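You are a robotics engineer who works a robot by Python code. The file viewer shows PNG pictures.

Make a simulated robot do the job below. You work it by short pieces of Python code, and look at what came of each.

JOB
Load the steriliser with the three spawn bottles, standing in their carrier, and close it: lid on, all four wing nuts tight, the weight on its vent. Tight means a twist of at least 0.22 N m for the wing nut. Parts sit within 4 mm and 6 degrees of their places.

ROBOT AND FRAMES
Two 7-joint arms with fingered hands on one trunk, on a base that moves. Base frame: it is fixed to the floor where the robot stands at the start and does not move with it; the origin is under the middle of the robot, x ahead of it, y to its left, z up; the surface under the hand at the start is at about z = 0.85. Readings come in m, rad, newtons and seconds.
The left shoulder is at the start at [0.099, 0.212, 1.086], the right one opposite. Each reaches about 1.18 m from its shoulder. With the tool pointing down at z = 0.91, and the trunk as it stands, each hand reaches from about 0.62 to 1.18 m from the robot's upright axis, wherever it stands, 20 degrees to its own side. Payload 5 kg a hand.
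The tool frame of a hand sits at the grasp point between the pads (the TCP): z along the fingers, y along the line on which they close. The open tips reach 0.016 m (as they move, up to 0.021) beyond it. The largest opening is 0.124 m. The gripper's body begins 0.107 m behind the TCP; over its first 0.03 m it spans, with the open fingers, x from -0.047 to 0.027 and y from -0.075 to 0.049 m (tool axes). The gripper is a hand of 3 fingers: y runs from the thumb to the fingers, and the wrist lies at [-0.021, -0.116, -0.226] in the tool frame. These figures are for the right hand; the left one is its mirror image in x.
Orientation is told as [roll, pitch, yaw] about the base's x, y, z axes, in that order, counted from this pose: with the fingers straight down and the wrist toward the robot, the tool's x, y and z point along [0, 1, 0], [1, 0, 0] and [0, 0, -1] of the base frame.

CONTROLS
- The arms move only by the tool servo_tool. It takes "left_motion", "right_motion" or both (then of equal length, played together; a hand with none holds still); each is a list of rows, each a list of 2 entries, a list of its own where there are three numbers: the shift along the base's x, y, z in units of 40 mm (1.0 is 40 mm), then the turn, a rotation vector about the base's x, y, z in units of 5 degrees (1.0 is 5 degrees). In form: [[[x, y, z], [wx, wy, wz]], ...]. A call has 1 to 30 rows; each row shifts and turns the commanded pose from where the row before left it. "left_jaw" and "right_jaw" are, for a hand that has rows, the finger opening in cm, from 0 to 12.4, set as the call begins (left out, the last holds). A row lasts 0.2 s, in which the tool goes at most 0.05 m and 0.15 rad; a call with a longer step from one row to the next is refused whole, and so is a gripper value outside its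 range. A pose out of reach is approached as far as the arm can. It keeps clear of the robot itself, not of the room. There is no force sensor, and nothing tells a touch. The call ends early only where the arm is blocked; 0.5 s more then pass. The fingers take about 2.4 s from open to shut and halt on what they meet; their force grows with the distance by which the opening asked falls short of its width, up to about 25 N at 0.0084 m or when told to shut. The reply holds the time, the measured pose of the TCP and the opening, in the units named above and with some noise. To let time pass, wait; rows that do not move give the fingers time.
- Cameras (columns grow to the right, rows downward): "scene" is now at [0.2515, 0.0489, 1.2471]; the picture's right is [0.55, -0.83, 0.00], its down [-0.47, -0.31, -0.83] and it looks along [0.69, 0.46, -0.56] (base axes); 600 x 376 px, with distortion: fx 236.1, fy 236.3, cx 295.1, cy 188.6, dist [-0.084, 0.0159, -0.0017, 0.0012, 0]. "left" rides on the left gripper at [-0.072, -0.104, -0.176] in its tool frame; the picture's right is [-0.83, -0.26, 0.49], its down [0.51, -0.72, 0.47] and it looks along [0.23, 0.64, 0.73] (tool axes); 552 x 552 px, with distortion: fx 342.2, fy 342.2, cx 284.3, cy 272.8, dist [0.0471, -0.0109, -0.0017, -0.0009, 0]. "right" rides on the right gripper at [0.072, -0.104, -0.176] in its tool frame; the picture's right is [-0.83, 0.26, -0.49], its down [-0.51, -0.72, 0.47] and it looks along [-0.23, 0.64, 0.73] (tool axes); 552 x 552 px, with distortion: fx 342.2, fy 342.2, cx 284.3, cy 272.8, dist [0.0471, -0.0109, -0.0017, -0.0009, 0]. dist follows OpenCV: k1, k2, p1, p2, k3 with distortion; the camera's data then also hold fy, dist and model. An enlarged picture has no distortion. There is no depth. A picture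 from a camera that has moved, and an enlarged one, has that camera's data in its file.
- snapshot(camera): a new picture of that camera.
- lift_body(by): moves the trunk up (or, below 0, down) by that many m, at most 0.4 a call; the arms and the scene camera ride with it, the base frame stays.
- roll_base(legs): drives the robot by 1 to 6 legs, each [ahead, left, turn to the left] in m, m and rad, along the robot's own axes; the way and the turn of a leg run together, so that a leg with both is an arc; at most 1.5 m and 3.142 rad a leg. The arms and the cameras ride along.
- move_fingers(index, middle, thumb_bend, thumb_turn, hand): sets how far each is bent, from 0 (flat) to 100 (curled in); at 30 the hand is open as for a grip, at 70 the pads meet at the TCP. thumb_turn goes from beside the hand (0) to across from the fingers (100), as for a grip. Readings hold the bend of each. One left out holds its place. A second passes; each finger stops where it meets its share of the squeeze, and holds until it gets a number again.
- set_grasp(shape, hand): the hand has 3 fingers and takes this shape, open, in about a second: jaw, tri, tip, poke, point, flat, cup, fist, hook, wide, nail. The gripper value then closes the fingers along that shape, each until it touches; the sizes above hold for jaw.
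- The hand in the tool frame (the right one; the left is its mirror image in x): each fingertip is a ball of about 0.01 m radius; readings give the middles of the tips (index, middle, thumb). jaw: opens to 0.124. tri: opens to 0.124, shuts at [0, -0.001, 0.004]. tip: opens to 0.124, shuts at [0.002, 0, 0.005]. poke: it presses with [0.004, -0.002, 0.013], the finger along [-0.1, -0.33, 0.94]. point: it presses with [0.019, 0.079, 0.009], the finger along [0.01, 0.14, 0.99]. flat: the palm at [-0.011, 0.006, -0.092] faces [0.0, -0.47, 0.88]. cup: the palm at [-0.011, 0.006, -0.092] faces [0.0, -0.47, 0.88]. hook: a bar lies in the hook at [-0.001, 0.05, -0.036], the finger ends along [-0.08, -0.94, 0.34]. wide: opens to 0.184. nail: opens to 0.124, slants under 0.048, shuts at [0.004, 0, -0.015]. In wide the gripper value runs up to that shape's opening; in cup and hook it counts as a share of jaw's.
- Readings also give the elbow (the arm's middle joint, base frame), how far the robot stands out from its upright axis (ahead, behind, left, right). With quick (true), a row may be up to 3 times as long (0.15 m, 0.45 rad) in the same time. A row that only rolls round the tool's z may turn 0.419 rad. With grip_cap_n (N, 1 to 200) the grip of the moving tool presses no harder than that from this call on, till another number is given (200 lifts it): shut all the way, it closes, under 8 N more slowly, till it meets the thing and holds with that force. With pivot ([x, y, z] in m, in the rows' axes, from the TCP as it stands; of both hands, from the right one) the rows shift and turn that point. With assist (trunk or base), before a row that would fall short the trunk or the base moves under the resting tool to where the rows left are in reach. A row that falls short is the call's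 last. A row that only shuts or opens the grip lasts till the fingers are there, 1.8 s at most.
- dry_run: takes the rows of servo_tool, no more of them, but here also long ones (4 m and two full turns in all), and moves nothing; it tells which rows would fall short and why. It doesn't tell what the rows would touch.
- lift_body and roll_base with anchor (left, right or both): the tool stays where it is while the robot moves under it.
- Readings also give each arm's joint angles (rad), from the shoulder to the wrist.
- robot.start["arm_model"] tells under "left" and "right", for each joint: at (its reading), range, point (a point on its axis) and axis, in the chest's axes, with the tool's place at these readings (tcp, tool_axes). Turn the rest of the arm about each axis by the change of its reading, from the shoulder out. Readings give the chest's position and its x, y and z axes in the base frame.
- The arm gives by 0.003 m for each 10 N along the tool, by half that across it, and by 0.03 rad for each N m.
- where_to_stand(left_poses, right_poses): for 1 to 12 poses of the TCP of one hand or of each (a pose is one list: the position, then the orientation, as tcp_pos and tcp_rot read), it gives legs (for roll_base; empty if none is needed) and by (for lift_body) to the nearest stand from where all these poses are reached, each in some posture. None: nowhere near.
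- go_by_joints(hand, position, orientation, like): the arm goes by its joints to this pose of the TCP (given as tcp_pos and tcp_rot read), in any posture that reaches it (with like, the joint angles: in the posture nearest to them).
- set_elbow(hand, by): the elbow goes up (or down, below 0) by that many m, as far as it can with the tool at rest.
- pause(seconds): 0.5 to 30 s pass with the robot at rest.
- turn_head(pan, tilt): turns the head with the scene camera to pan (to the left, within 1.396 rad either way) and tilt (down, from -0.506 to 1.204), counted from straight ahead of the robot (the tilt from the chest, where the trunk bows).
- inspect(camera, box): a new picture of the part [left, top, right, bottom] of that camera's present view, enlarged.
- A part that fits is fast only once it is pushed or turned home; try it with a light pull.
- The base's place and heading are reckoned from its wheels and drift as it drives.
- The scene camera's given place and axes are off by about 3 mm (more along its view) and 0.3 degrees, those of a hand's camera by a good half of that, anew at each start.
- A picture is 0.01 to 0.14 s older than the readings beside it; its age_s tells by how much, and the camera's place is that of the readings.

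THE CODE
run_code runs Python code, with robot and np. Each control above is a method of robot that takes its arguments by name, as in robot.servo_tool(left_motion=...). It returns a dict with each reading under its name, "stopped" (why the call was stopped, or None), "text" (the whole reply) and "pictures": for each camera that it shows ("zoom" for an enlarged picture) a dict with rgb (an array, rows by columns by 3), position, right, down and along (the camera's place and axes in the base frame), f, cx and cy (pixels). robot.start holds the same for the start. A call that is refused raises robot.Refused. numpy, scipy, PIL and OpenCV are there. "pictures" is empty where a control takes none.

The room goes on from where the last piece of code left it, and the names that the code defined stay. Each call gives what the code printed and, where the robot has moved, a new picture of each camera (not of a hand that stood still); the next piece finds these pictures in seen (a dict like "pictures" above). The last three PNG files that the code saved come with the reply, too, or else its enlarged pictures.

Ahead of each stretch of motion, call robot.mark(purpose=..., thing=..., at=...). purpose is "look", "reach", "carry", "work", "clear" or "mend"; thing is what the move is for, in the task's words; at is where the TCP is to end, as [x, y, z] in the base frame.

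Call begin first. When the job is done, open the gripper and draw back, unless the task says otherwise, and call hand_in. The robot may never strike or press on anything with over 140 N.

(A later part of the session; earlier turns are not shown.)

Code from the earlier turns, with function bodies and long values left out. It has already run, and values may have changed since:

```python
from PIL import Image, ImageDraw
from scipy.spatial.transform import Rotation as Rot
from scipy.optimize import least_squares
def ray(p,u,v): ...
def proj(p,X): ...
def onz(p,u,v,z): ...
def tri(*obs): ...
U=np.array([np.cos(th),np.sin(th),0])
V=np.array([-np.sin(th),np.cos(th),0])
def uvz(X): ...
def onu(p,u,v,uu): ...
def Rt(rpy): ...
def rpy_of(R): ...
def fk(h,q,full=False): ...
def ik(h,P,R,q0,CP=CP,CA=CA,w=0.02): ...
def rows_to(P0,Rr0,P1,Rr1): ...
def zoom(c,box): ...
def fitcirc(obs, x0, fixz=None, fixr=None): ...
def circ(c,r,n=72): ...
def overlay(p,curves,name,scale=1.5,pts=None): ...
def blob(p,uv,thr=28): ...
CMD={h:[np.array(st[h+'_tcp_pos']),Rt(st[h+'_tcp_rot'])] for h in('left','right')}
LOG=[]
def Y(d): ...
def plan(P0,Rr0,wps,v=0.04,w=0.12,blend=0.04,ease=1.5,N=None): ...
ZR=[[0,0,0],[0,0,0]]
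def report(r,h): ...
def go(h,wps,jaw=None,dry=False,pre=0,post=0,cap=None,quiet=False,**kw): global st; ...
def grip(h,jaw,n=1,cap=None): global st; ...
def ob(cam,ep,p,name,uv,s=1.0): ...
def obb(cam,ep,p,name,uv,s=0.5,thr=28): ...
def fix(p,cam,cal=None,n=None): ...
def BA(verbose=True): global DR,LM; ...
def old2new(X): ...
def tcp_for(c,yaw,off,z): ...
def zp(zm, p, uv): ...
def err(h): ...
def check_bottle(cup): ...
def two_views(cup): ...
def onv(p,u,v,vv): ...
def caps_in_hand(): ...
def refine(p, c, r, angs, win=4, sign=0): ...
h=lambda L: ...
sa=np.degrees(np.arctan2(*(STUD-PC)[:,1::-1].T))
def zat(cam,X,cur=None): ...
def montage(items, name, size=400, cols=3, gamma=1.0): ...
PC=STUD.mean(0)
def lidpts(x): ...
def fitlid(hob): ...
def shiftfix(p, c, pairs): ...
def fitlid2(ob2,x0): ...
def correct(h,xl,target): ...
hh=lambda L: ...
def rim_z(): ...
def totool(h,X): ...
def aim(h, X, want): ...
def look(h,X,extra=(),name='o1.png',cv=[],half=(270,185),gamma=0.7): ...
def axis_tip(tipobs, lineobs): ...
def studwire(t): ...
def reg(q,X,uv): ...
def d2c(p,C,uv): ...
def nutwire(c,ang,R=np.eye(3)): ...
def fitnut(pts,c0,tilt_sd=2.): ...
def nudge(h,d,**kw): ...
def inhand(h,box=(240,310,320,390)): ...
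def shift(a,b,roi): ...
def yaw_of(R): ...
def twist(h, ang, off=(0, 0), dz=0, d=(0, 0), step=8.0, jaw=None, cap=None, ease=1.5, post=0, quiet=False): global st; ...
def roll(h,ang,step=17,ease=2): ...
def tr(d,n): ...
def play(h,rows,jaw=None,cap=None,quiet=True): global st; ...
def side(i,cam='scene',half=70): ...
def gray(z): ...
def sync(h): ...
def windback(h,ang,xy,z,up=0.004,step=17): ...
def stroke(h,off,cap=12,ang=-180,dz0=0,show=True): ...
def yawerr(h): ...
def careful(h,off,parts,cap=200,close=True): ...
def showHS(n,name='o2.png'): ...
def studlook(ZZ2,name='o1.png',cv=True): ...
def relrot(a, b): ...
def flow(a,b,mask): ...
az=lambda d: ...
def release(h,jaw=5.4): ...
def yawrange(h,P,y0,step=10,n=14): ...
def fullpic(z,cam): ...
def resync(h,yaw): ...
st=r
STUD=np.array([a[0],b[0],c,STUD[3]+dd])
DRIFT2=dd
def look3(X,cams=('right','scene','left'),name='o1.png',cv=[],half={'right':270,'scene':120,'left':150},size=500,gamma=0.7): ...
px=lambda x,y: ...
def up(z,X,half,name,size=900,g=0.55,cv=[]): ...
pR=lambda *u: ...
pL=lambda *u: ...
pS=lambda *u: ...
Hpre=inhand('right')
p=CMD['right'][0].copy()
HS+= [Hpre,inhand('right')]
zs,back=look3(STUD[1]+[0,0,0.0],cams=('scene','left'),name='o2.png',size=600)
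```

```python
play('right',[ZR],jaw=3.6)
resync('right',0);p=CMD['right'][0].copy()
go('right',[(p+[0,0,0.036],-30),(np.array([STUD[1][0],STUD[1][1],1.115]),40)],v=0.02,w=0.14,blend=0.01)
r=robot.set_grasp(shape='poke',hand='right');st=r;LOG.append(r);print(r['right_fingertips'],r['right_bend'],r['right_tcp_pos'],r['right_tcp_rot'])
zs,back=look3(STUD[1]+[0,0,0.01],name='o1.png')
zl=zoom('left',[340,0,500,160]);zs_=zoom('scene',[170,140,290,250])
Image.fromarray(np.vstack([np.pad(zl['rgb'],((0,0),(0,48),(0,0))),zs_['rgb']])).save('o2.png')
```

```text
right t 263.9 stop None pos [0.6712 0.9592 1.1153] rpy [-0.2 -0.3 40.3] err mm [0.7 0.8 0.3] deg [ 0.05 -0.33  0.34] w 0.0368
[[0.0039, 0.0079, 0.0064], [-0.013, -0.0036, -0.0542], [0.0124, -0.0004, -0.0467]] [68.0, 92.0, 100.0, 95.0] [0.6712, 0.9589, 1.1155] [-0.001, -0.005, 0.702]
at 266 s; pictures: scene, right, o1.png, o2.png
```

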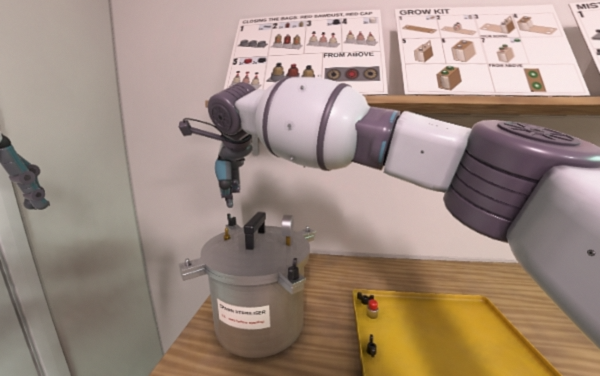

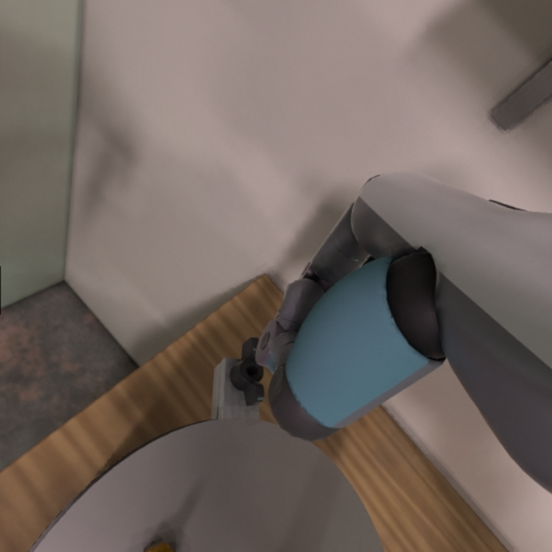

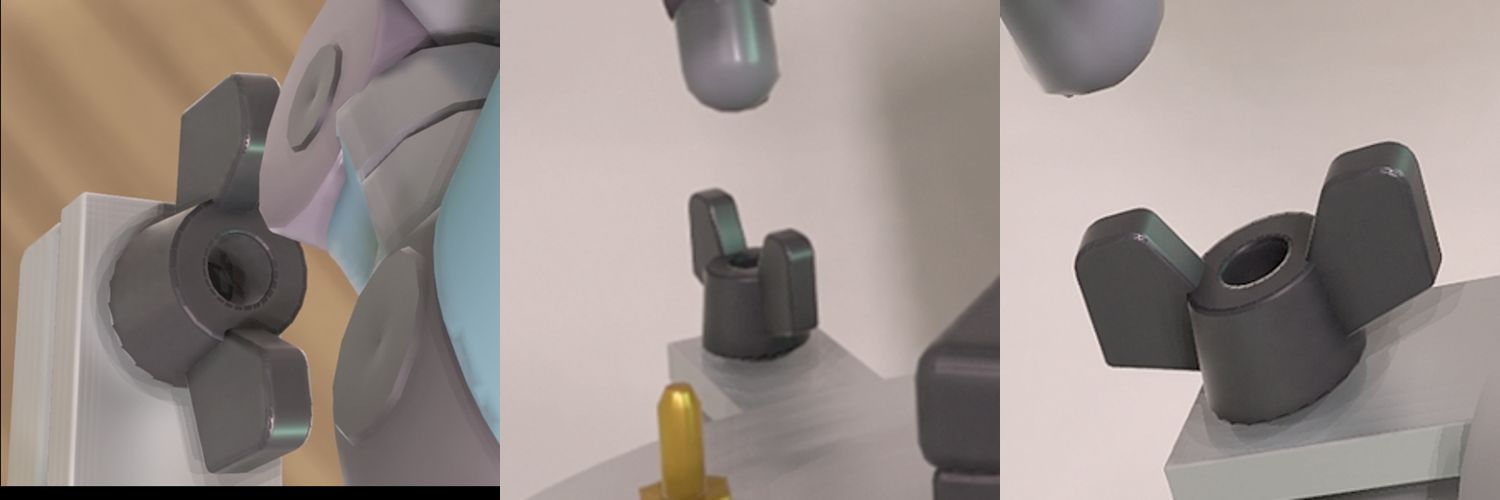

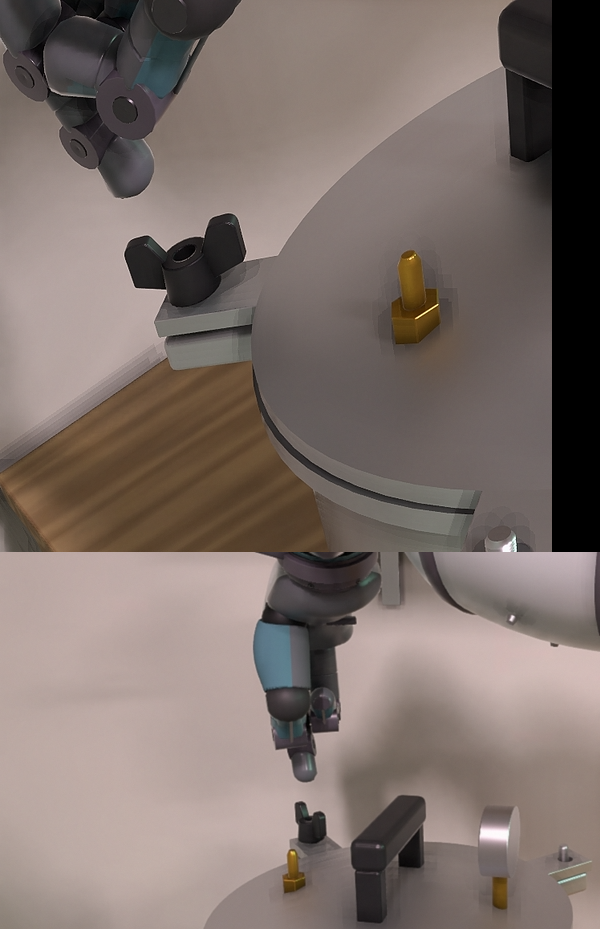

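```python
NC,e=tri(back(241,269),back(747,261),back(1254,260));print('nut top',NC,e)
w1=onz(*back(252,100),NC[2]+0.008);w2=onz(*back(290,400),NC[2]+0.008);wa=np.degrees(np.arctan2(*(w1-w2)[1::-1]));print('wing dir',wa)
ball=tri(back(728,62),back(1093,22))[0];print('ball in tool',totool('right',ball))
TIP=np.array([0.004,0.0075,0.006])
def spin_pose(C,ang,R,z,Rm): return np.array([C[0]+R*np.cos(np.radians(ang)),C[1]+R*np.sin(np.radians(ang)),z])-Rm@TIP
Rm=Rt([0,np.radians(-15),np.radians(3)])
a0=wa+80
resync('right',0)
t=spin_pose(NC,a0,0.0235,NC[2]+0.002,Rm)
go('right',[(t+[0,0,0.024],Rm),(t,Rm)],dry=True,v=0.015)
r=go('right',[(t+[0,0,0.024],Rm),(t,Rm)],v=0.015,w=0.13,blend=0.008,post=1);print(r['right_fingertips'])
zs,back=look3(STUD[1]+[0,0,0.01],name='o1.png',half={'right':270,'scene':150,'left':220})
```

```text
nut top [0.6686 0.9577 1.0736] [0.8 0.4 0.7]
wing dir 68.22211083655917
ball in tool [0.0028 0.0104 0.0065]
9 every row is in reach
right fingertips at the last pose, as now bent (base frame): [[0.649, 0.97, 1.076], [0.623, 0.951, 1.132], [0.628, 0.978, 1.125]]
right t 268.1 stop None pos [0.6418 0.9665 1.0788] rpy [ -0.1 -14.4   2.8] err mm [ 1.7  0.9 -0.7] deg [-0.09  0.62 -0.21] w 0.0
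[[0.0056, 0.0016, 0.0044], [-0.0129, -0.0053, -0.0557], [0.0092, -0.0037, -0.0514]]
at 268 s; pictures: scene, right, o1.png
```

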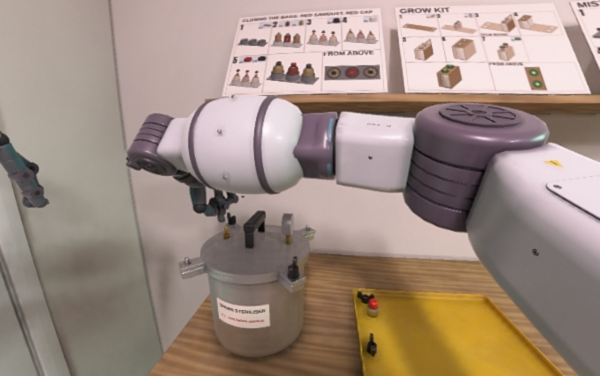

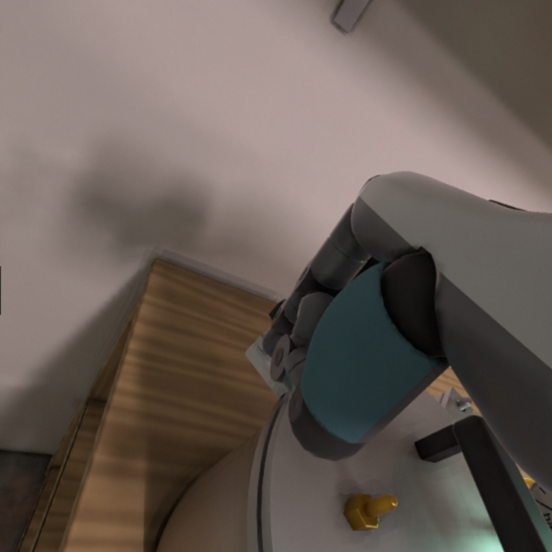

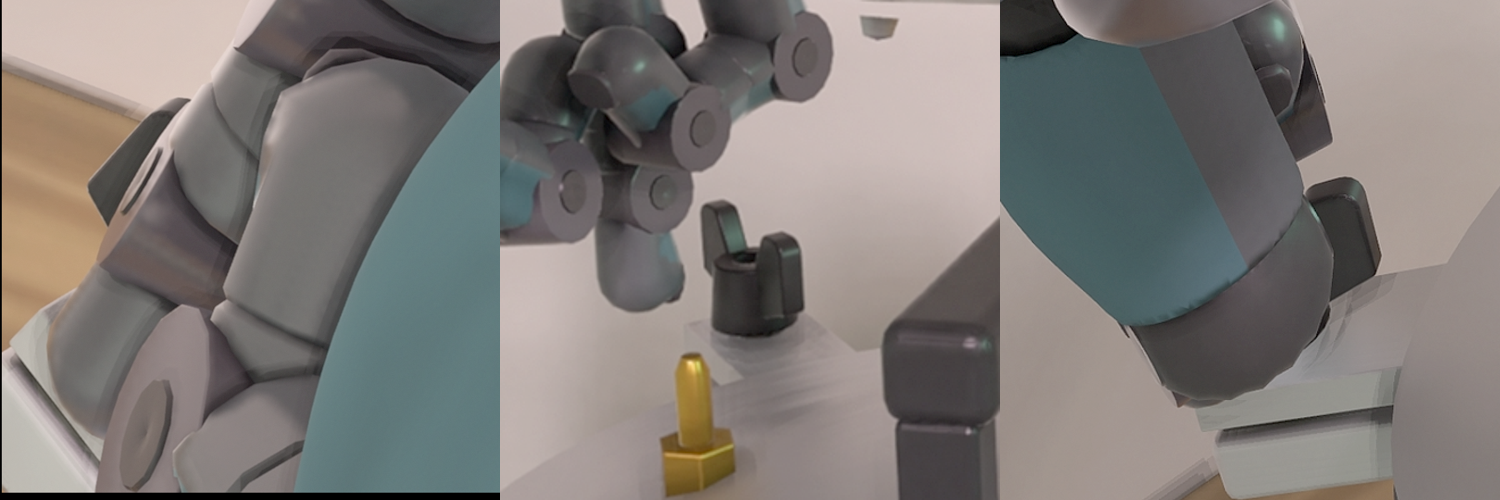

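```python
TIP=np.array([0.0052,0.002,0.0042])
def ballpos(h='right'): return np.array(st[h+'_tcp_pos'])+Rt(st[h+'_tcp_rot'])@TIP
SP={}
def spin(C,deg,R=0.0235,z=None,step=24,h='right',ease=2,pitch=0.00125):
    b=SP['b'];a0=np.degrees(np.arctan2(b[1]-C[1],b[0]-C[0]));r0=np.hypot(b[0]-C[0],b[1]-C[1]);z0=b[2];z1=z0 if z is None else z
    N=int(np.ceil(deg/step+ease));k=np.arange(N)+0.5;sp=np.minimum(1,np.minimum(k,N-k)/ease);s=np.r_[0,np.cumsum(sp)]/sp.sum()*deg
    f=np.minimum(1,s/40);rr=r0+(R-r0)*f;aa=np.radians(a0-s);P=np.c_[C[0]+rr*np.cos(aa),C[1]+rr*np.sin(aa),z0+(z1-z0)*f-pitch*s/360]
    rows=[[[float(x) for x in d/0.04],[0,0,0]] for d in np.diff(P,axis=0)]
    for i in range(0,N,30): play(h,rows[i:i+30])
    SP['b']=P[-1];b=ballpos(h);print('end angle',round((a0-deg)%360,1),'measured: angle',round(np.degrees(np.arctan2(b[1]-C[1],b[0]-C[0]))%360,1),'R',round(np.hypot(*(b-C)[:2]),4),'z',b[2].round(4),st[h+'_fingertips'][0],'t',st['clock'])
SP['b']=ballpos();print(SP['b']-NC)
NC2=NC+[0.0005,0,0]
spin(NC2,400,z=NC[2]+0.001)
zs,back=look3(STUD[1]+[0,0,0.003],cams=('scene','left'),name='o1.png',half={'scene':150,'left':220},size=600)
```

```text
[-0.0241  0.0142  0.0016]
end angle 110.1 measured: angle 113.5 R 0.0243 z 1.075 [0.005, -0.0014, 0.0026] t 272.4
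at 273 s; pictures: scene, right, o1.png
```

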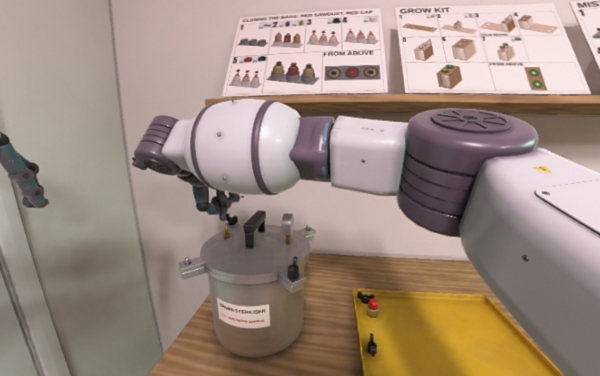

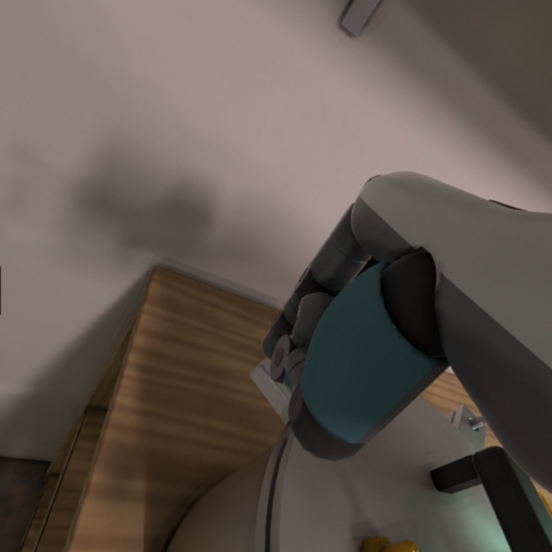

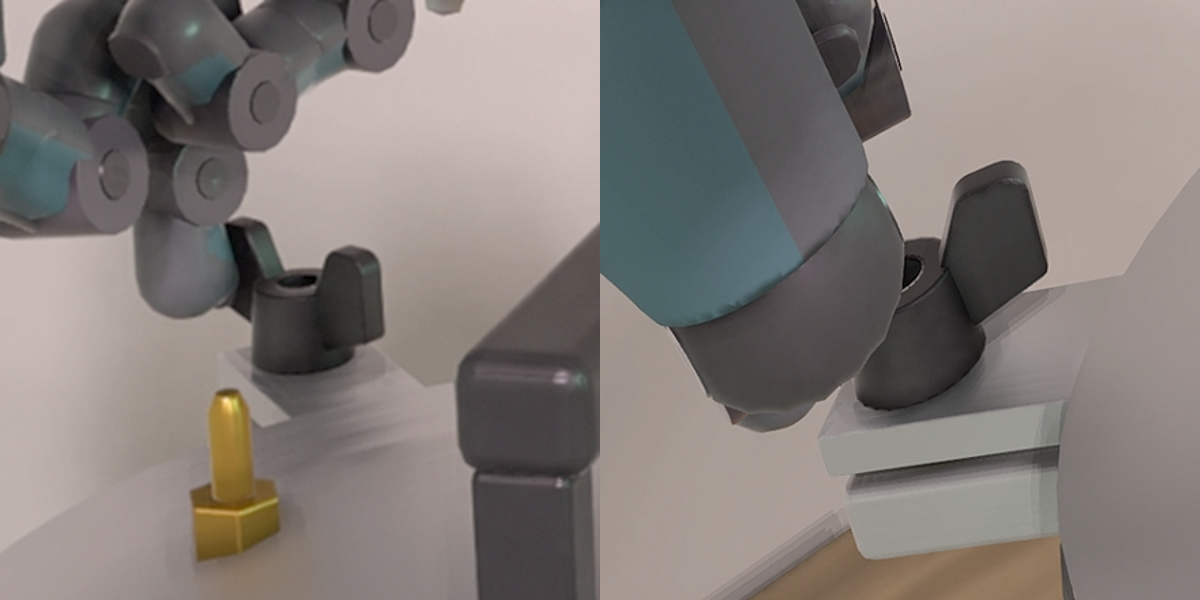

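```python
ZL=[zs[1]]
TIP=np.array([0.005,-0.0005,0.003]);SP['b']=ballpos();print(SP['b']-NC2)
spin(NC2,720,z=NC[2]-0.0002,step=26)
zs,back=look3(STUD[1]+[0,0,0.003],cams=('scene','left'),name='o1.png',half={'scene':150,'left':220},size=600);ZL.append(zs[1])
```

```text
[-0.0124  0.0219  0.002 ]
end angle 119.5 measured: angle 115.9 R 0.0174 z 1.0719 [0.0049, 0.0008, 0.0037] t 279.3
at 280 s; pictures: scene, right, o1.png
```

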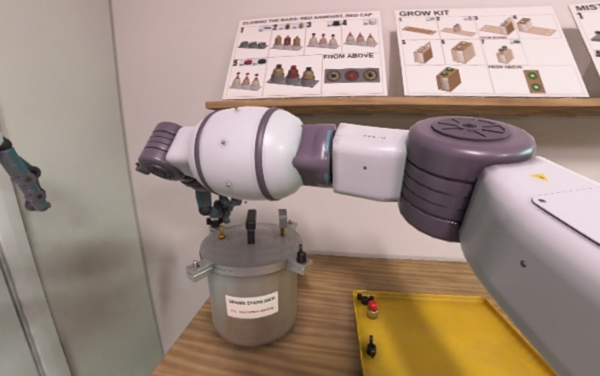

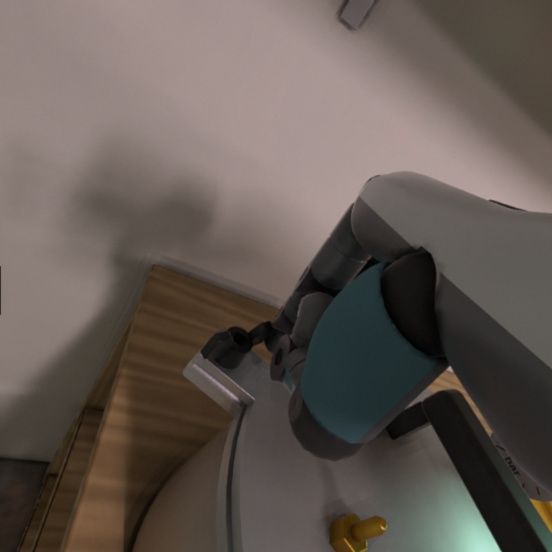

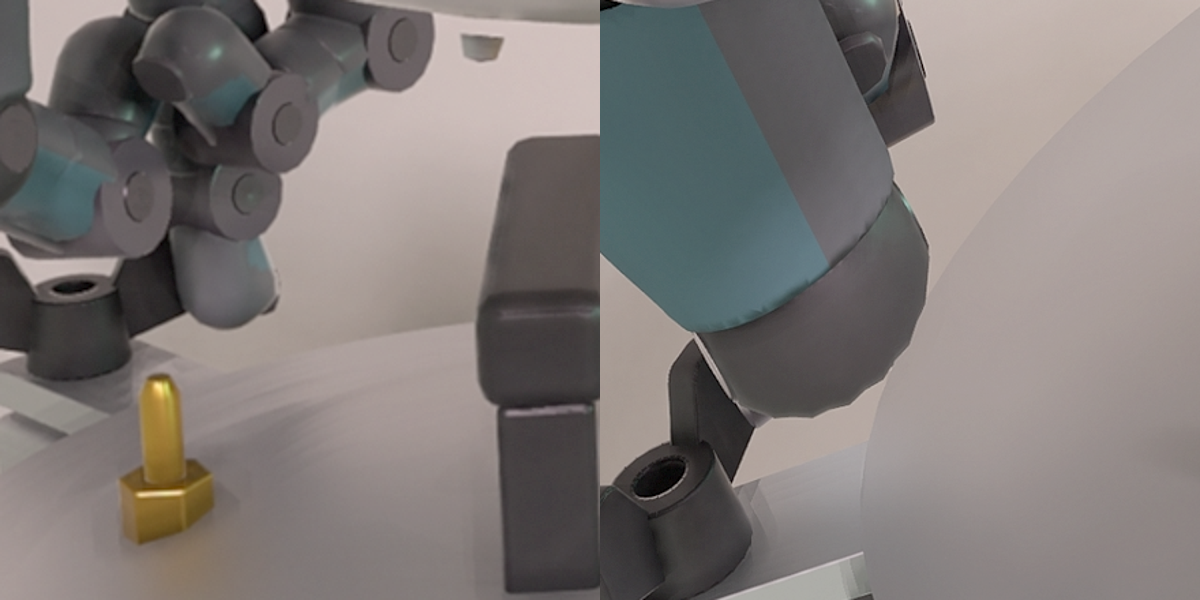

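```python
SM=dict(seen);SM['left']=robot.snapshot(camera='left')['pictures']['left']
za=zoom('scene',[175,195,325,290]);zb=zoom('left',[330,0,552,222]);zc=zoom('right',[170,290,300,420])
for n,z,s in zip('123',(za,zb,zc),(2,1.6,1.4)): Image.fromarray(z['rgb']).resize((int(z['rgb'].shape[1]*s),int(z['rgb'].shape[0]*s)),Image.BICUBIC).point(lambda x:255*(x/255)**0.75).save('o%s.png'%n)
```

```text
at 280 s; pictures: o1.png, o2.png, o3.png
```

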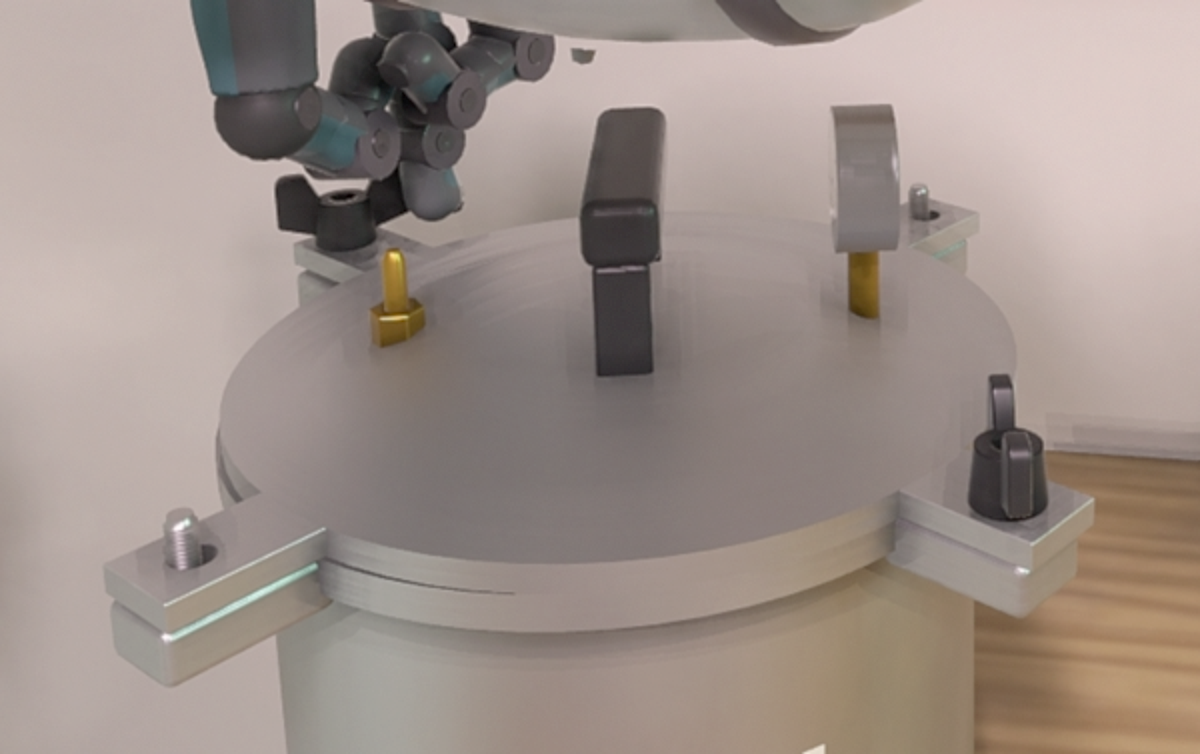

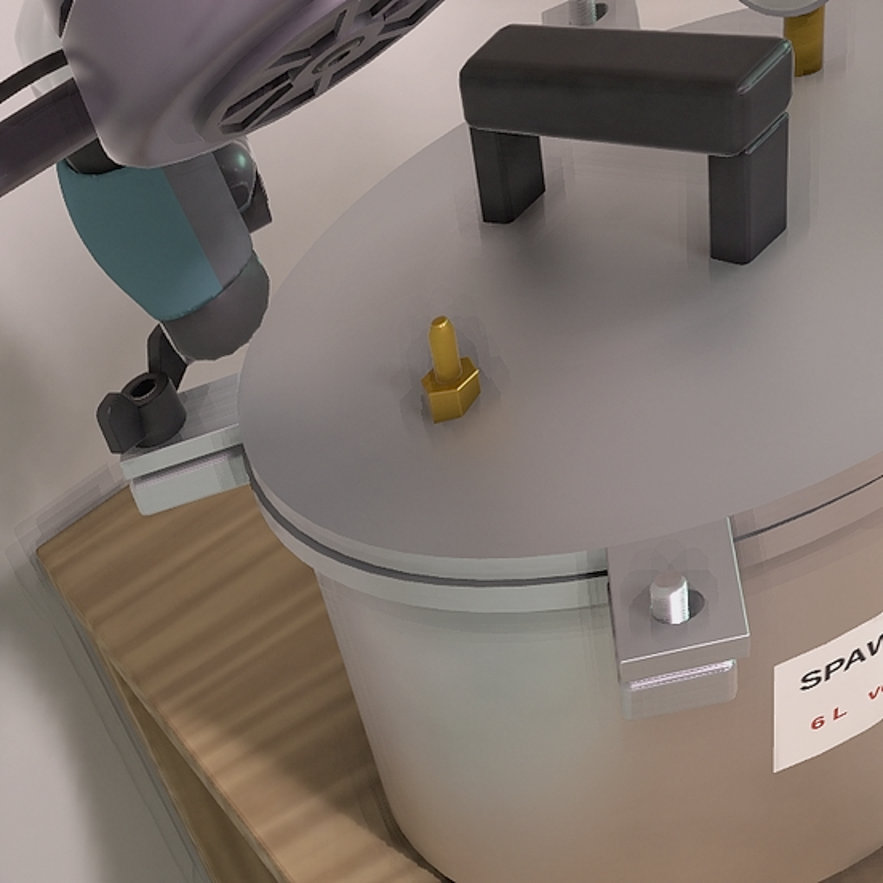

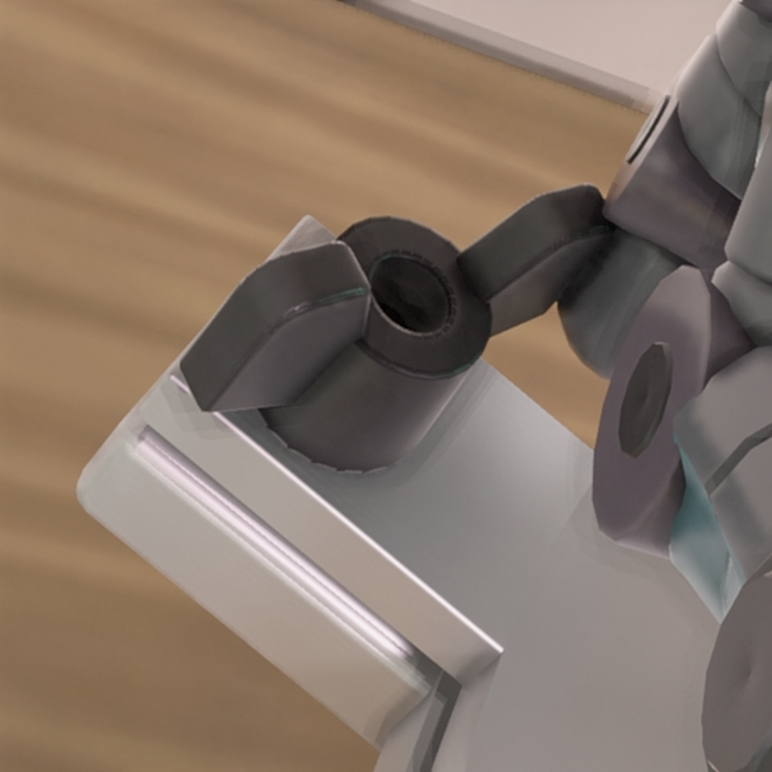

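```python
sc_=lambda L,s:(np.array(L,float)+0.5)/s-0.5
A=fix(za,'scene');Bq=fix(zb,'left');Cq=fix(zc,'right')
nl=tri((A,*sc_((179,513),2)),(Bq,*sc_((668,583),1.6)));fl=tri((A,*sc_((343,196),2)),(Bq,*sc_((146,385),1.6)),(Cq,*sc_((410,294),1.4)));fr=onz(A,*sc_((919,187),2),1.0643);nr=onz(A,*sc_((1007,443),2),1.0675)
vt=tri((A,*sc_((393,252),2)),(Bq,*sc_((440,321),1.6)))
print(nl,fl,fr,nr,vt)
S_=np.array([nl[0],fl[0],fr,nr]);C_=S_.mean(0);print('centre',C_,'moved',(C_-(PC+DRIFT2))[:2]*1000,'angles',np.degrees(np.arctan2(*(S_-C_)[:,1::-1].T))-sa,np.linalg.norm((S_-C_)[:,:2],axis=1))
print('ball',ballpos(),ballpos()-fl[0],'err',err('right'))
print('pot uv',uvz(C_),'table left end v',uvz(onz(Bq,*sc_((37,550),1.6),0.852)))
```

```text
(array([0.4816, 0.891 , 1.0638]), array([0.4, 0.4])) (array([0.6491, 0.9987, 1.0718]), array([0.3, 0.8, 0.7])) [0.7586 0.8298 1.0643] [0.5913 0.7217 1.0675] (array([0.5851, 0.9159, 1.0889]), array([0.4, 0.4]))
centre [0.6201 0.8603 1.0668] moved [17.15  22.667] angles [13.6167 14.131  13.4931 14.3147] [0.1419 0.1414 0.1418 0.1416]
ball [0.6615 0.9733 1.0719] [ 0.0124 -0.0254  0.0001] err [ 0.004  -0.0037  0.0021]
pot uv [0.8412 0.6458 1.0668] table left end v [1.1742 0.7989 0.852 ]
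at 280 s; pictures: none, as the robot has not moved
```

```python
robot.mark(purpose='mend',thing='steriliser (slide it back to its place)',at=[0.591,0.722,1.072])
resync('right',0);p=CMD['right'][0].copy();Rm=CMD['right'][1].copy()
NR_=nr.copy()
go('right',[(p+[0.002,-0.004,0.012],Rm),(p+[0.0,-0.004,0.045],Rm),(0.83*U+0.72*V+[0,0,1.15],40),(np.array([NR_[0],NR_[1],1.15]),105)],v=0.03,w=0.14,blend=0.02,ease=2)
r=robot.set_grasp(shape='jaw',hand='right');st=r;LOG.append(r)
t=tcp_for(NR_,118,(-0.003,0.001),1.098)
r=go('right',[(t+[0,0,0.03],116),(t,118)],jaw=3.6,v=0.008,pre=4,blend=0.01);print(r['right_fingertips'])
zs,back=look('right',NR_)
```

```text
right t 283.5 stop None pos [0.5883 0.7257 1.1485] rpy [ -0.3  -0.6 105.2] err mm [-3.   4.  -1.5] deg [ 0.68 -0.11  0.19] w 0.0
right t 289.7 stop None pos [0.5863 0.7232 1.0948] rpy [ -0.1  -0.2 118. ] err mm [-2.8  3.8 -3.2] deg [0.18 0.03 0.03] w 0.037
[[0.0079, 0.0279, 0.0048], [-0.0151, 0.0269, 0.0051], [0.0003, -0.0294, 0.0028]]
at 290 s; pictures: scene, right, o1.png
```

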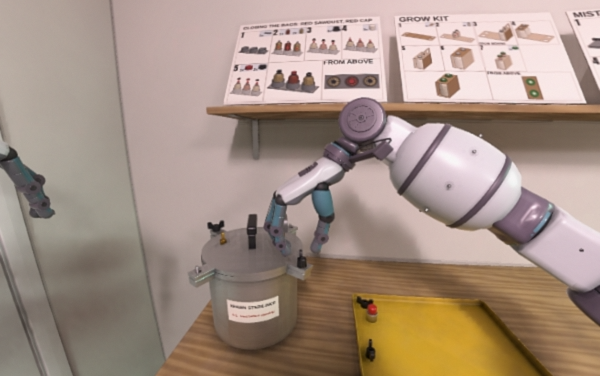

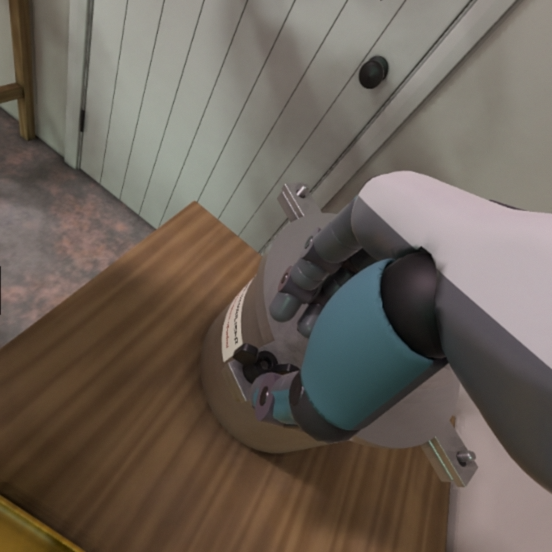

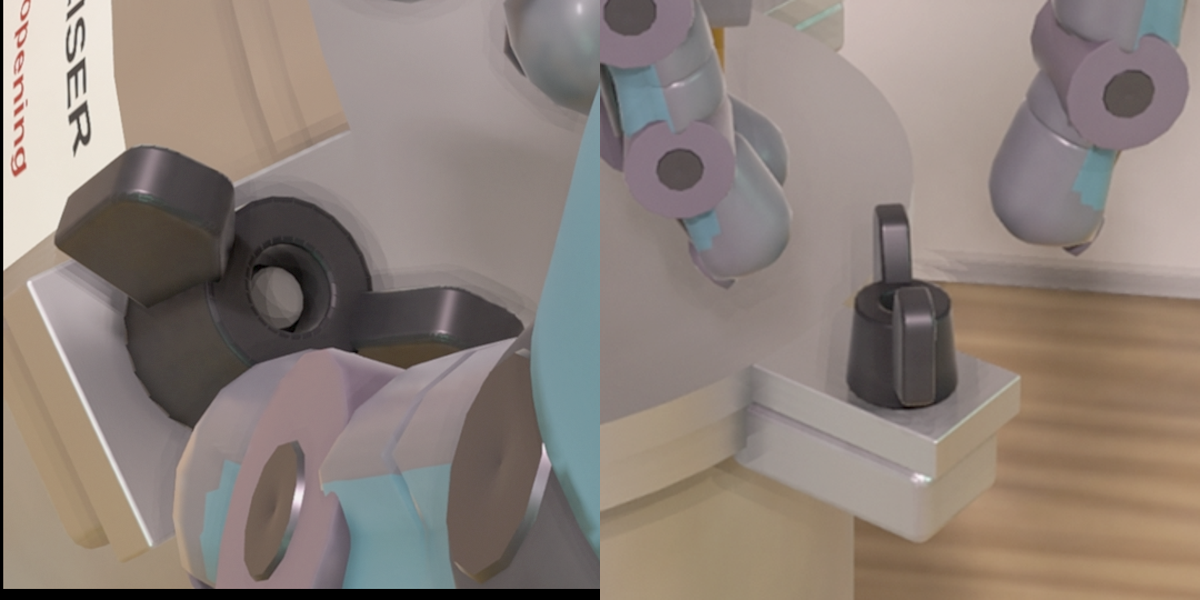

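```python
resync('right',0)
X,e=tri(back(292,289),back(902,299));print(X,e,totool('right',X))
X=onz(*back(292,289),1.0678);print(totool('right',X))
t=aim('right',X,(-0.0035,0.0012,0.003))
go('right',[([t[0],t[1],1.088],None),(t,None)],v=0.008,blend=0.004)
play('right',[ZR],jaw=0,cap=200,quiet=False);print(st['right_fingertips'])
# quasi-static prediction of a straight pull
def pull(C,th,d,c=0.095,n=50,a0=-116.1):
    C=np.array(C[:2]);
    for k in range(n):
        r=0.1418*np.array([np.cos(np.radians(a0+th)),np.sin(np.radians(a0+th))]);v=np.array(d)/n;w=(r[0]*v[1]-r[1]*v[0])/(c*c+r@r);C=C+v-w*np.array([-r[1],r[0]]);th+=np.degrees(w)
    return ((C-(PC+DRIFT2)[:2])*1000).round(1),round(th,1)
for d in [(-0.05,-0.012),(-0.055,-0.018),(-0.05,-0.02)]: print(d,pull(C_,13.9,d),pull(C_,13.9,d,0.07))
HS.append(inhand('right'))
p=CMD['right'][0].copy()
go('right',[(p+[-0.027,-0.009,0],Rot.from_rotvec([0,0,np.radians(-8)]).as_matrix()@CMD['right'][1])],v=0.004,ease=2,post=1);print(st['right_fingertips'])
HS.append(inhand('right'));showHS(2,'o2.png')
def potpose(name='o1.png'):
    z=fix(zoom('scene',[175,195,325,290]),'scene');Image.fromarray(z['rgb']).resize((1200,754),Image.BICUBIC).save(name);return z
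A=potpose()
```

```text
[0.5898 0.7207 1.0689] [0.1 0.1] [-0.0019 -0.0039  0.0259]
[-0.0024 -0.0033  0.027 ]
right t 291.0 stop None pos [0.589  0.7184 1.0716] rpy [ -0.1  -0.2 117.9] err mm [ 1.6 -0.4  0.8] deg [ 0.    0.   -0.11] w 0.037
right t 292.8 stop None pos [0.5876 0.7193 1.0713] rpy [ -0.1  -0.2 118. ] err mm [0.2 0.5 0.5] deg [0. 0. 0.] w 0.0111
[[0.0086, 0.0128, 0.0041], [-0.0158, 0.0132, 0.0047], [0.0004, -0.0139, 0.003]]
(-0.05, -0.012) (array([-4.3,  1.3]), np.float64(1.7)) (array([-0.1, -0.6]), np.float64(-0.1))
(-0.055, -0.018) (array([-7.7, -5.4]), np.float64(1.0)) (array([-3.4, -7.5]), np.float64(-0.9))
(-0.05, -0.02) (array([-5.8, -6.1]), np.float64(2.4)) (array([-1.9, -7.8]), np.float64(0.7))
right t 295.1 stop None pos [0.5636 0.7132 1.0724] rpy [ -0.2  -0.3 110.2] err mm [3.2 3.4 1.6] deg [ 0.2  -0.05  0.15] w 0.0074
[[0.0085, 0.0102, 0.0032], [-0.0158, 0.0145, 0.005], [0.0004, -0.0118, 0.0037]]
at 295 s; pictures: scene, right, o2.png, o1.png
```

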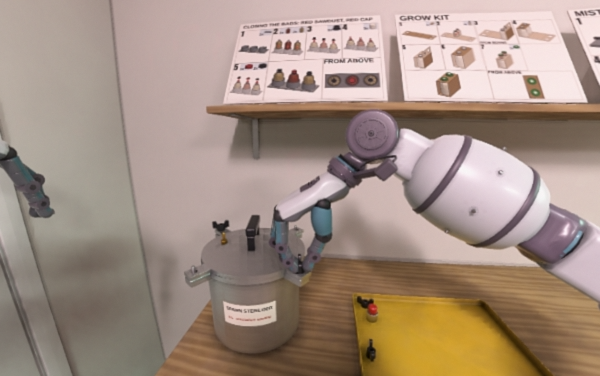

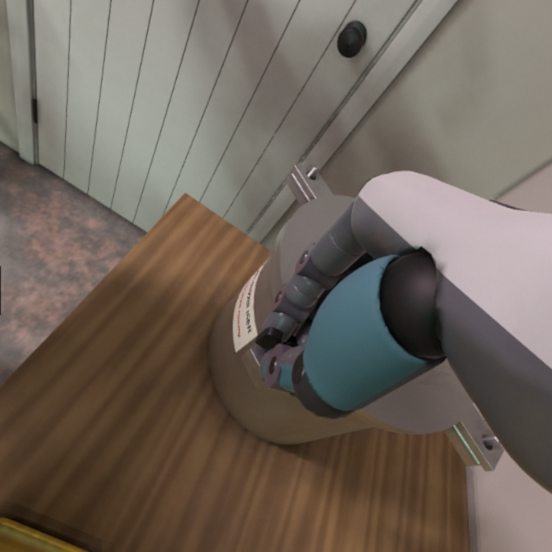

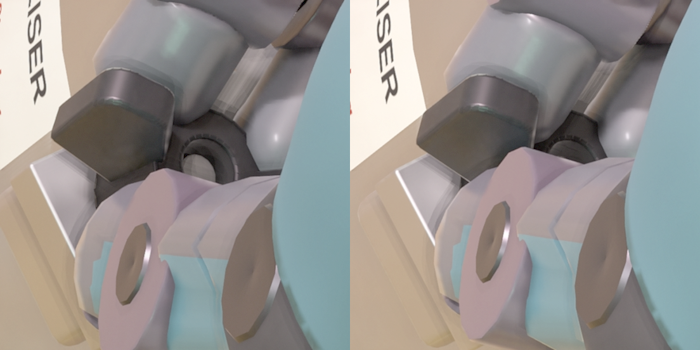

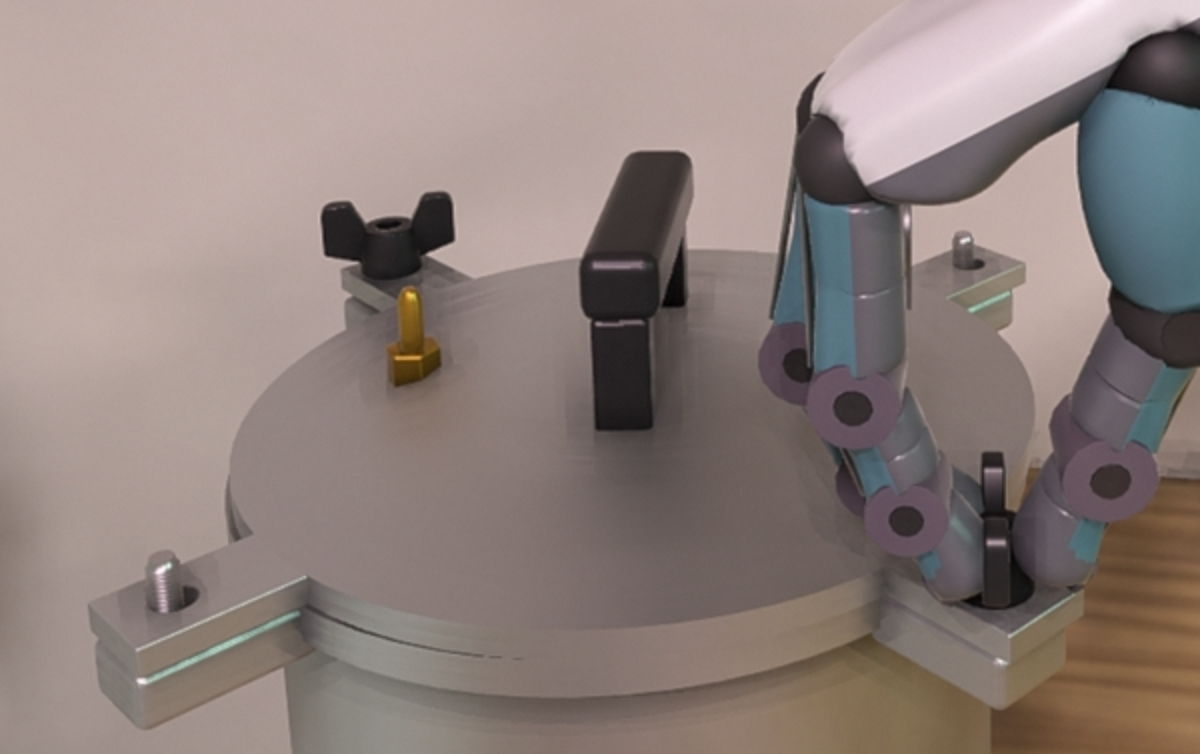

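```python
def fitpot(pts):
    # pts: stud index -> xy
    def f(x): return np.concatenate([x[:2]+0.1418*np.array([np.cos(np.radians(sa0[i]+x[2])),np.sin(np.radians(sa0[i]+x[2]))])-p[:2] for i,p in pts.items()])
    s=least_squares(f,[0.6,0.84,0]);x=s.x
    print('pot centre off mm',((x[:2]-(PC+DRIFT2)[:2])*1000).round(1),'turn',x[2].round(1),'res',(s.fun*1000).round(1))
    return np.array([[x[0]+0.1418*np.cos(np.radians(a+x[2])),x[1]+0.1418*np.sin(np.radians(a+x[2])),1.0643] for a in sa0])
sa0=np.array([153.9,63.9,-26.1,-116.1])
_=fitpot({0:onz(A,*sc_((161,557),2),1.064),1:onz(A,*sc_((389,222),2),1.0718),2:onz(A,*sc_((962,235),2),1.064)})
p=CMD['right'][0].copy()
go('right',[(p+[-0.030,-0.012,0],Rot.from_rotvec([0,0,np.radians(-9)]).as_matrix()@CMD['right'][1])],v=0.004,ease=2,post=1);print(st['right_fingertips'])
HS.append(inhand('right'));showHS(2,'o2.png')
A=potpose()
```

```text
pot centre off mm [ 9.9 15.2] turn 8.1 res [ 0.3  0.1 -0.2 -0.2 -0.2  0.2]
right t 297.9 stop None pos [0.5356 0.7006 1.0709] rpy [ -0.2  -0.6 101. ] err mm [5.2 2.8 0.1] deg [ 0.42 -0.04 -0.07] w 0.0064
[[0.008, 0.011, 0.0047], [-0.0165, 0.0147, 0.0054], [-0.0003, -0.0109, 0.0014]]
at 298 s; pictures: scene, right, o2.png, o1.png
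```

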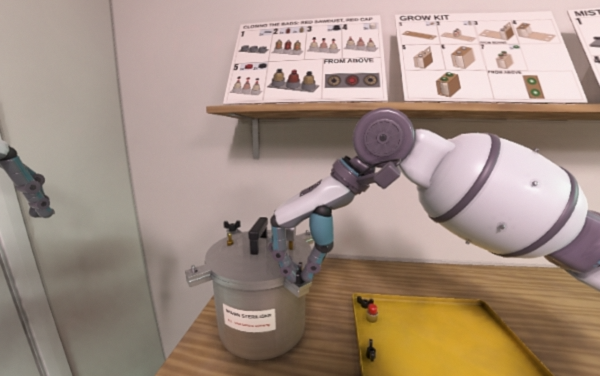

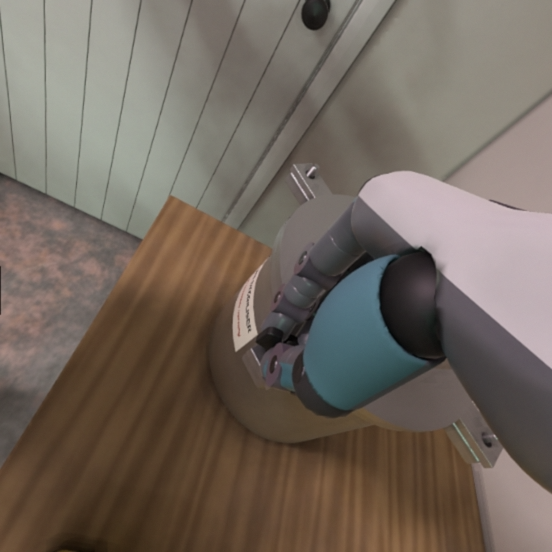

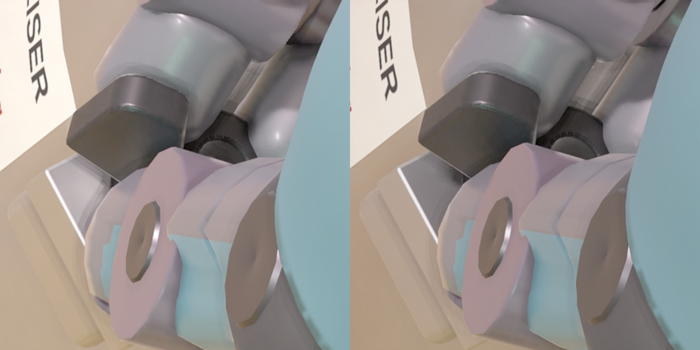

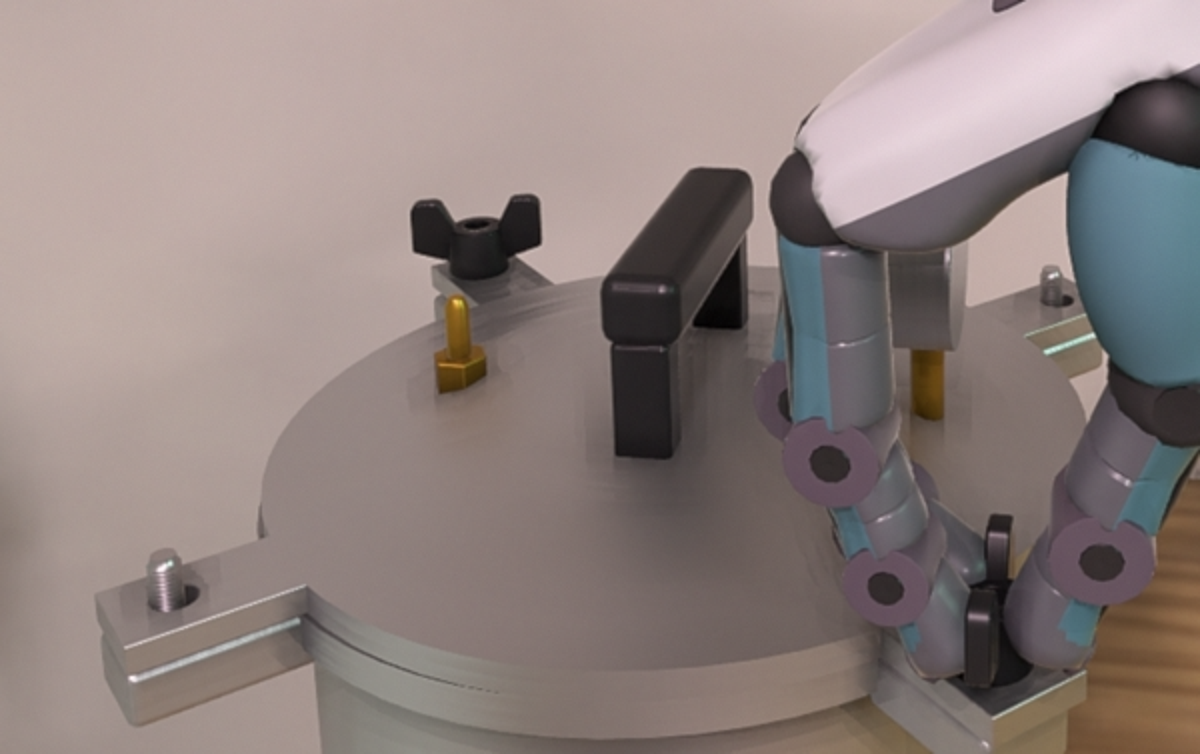

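```python
STUD=fitpot({0:onz(A,*sc_((163,555),2),1.064),1:onz(A,*sc_((478,224),2),1.0718),2:onz(A,*sc_((1050,270),2),1.064)});print(STUD,[uvz(s) for s in STUD])
play('right',tr([0.003,0.0015,0],1)+[ZR],jaw=4.0,quiet=False)
zs,back=look3(STUD[1]+[0,0,0.008],cams=('scene','left'),name='o1.png',half={'scene':100,'left':170},size=600)
print(yawrange('right',STUD[1]+[0,0,0.01],55,step=5,n=24))
```

```text
pot centre off mm [ 1.9 -5.3] turn -0.7 res [-0.1 -0.4  0.5  0.6 -0.3 -0.2]
[[0.4784 0.8963 1.0643]
 [0.6689 0.9588 1.0643]
 [0.7315 0.7683 1.0643]
 [0.5409 0.7057 1.0643]] [array([0.7158, 0.721 , 1.0643]), array([0.9162, 0.7261, 1.0643]), array([0.9214, 0.5257, 1.0643]), array([0.7209, 0.5205, 1.0643])]
right t 299.0 stop None pos [0.5344 0.6979 1.0718] rpy [ -0.1  -0.1 101.3] err mm [ 1.  -1.4  1. ] deg [-0.11 -0.02  0.27] w 0.0247
[140, -50]
at 299 s; pictures: scene, right, o1.png
```

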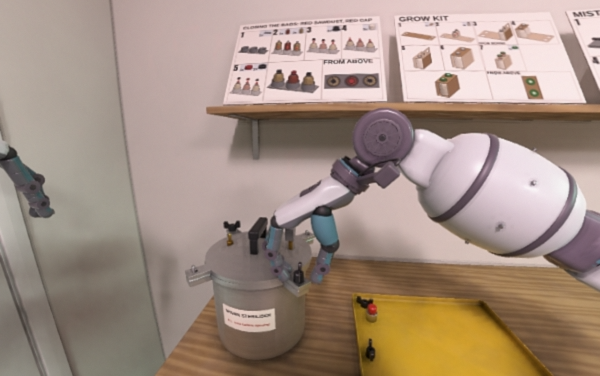

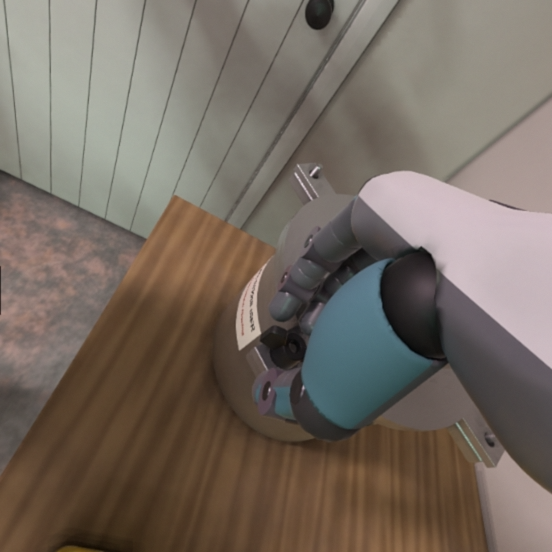

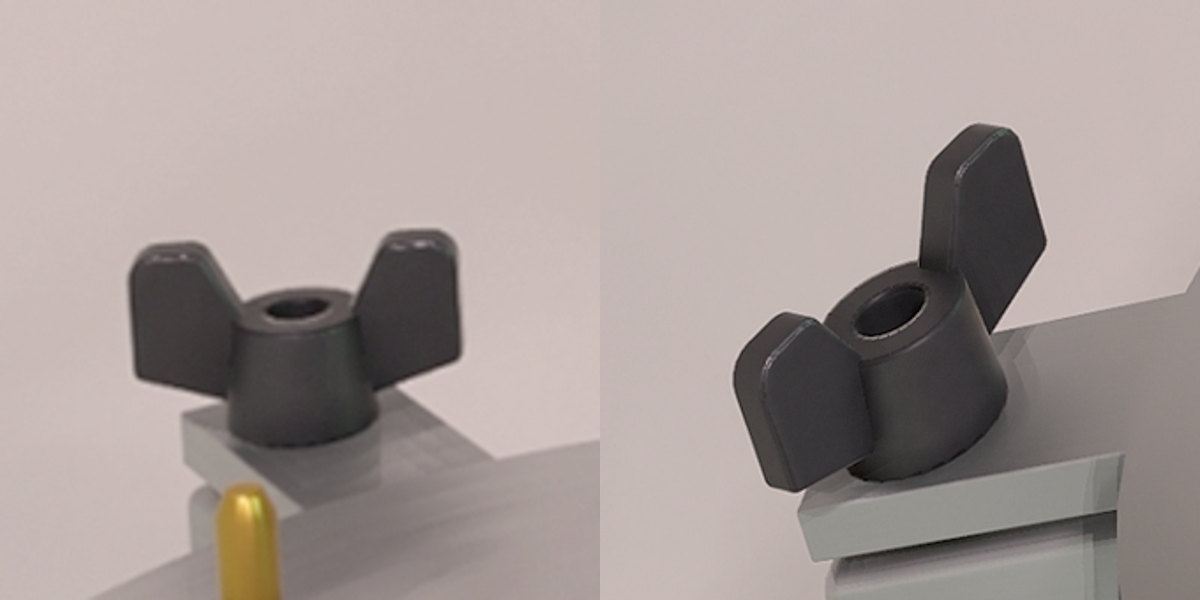

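```python
NC,e=tri(back(297,308),back(890,311));w1=tri(back(168,247),back(783,322))[0];w2=tri(back(420,233),back(975,135))[0]
wa=np.degrees(np.arctan2(*(w1-w2)[1::-1]));print(NC,e,w1-NC,w2-NC,'wing dir',wa)
ya=(wa-90)%180;print('across',ya)
resync('right',0);p=CMD['right'][0].copy()
robot.mark(purpose='reach',thing='wing nut 2',at=[NC[0],NC[1],1.075])
t=tcp_for(NC,ya,(-0.003,0.001),1.098)
r=go('right',[(p+[0,0,0.075],98),(0.83*U+0.67*V+[0,0,1.148],65),(t+[0,0,0.025],ya),(t,ya)],jaw=4.0,v=0.03,w=0.14,blend=0.03,ease=2,post=1)
zs,back=look3(NC+[0,0,0.008],name='o1.png',half={'right':270,'scene':150,'left':220})
```

```text
[0.6701 0.9603 1.0707] [0.2 0.2] [-0.0109  0.0119  0.0112] [ 0.0089 -0.0148  0.0103] wing dir 126.54734907001021
across 36.54734907001021
right t 303.1 stop None pos [0.6643 0.9639 1.0978] rpy [ 0.1 -0.1 36.4] err mm [-3.3  1.8 -0.2] deg [ 0.16 -0.02 -0.16] w 0.0399
at 303 s; pictures: scene, right, o1.png
```

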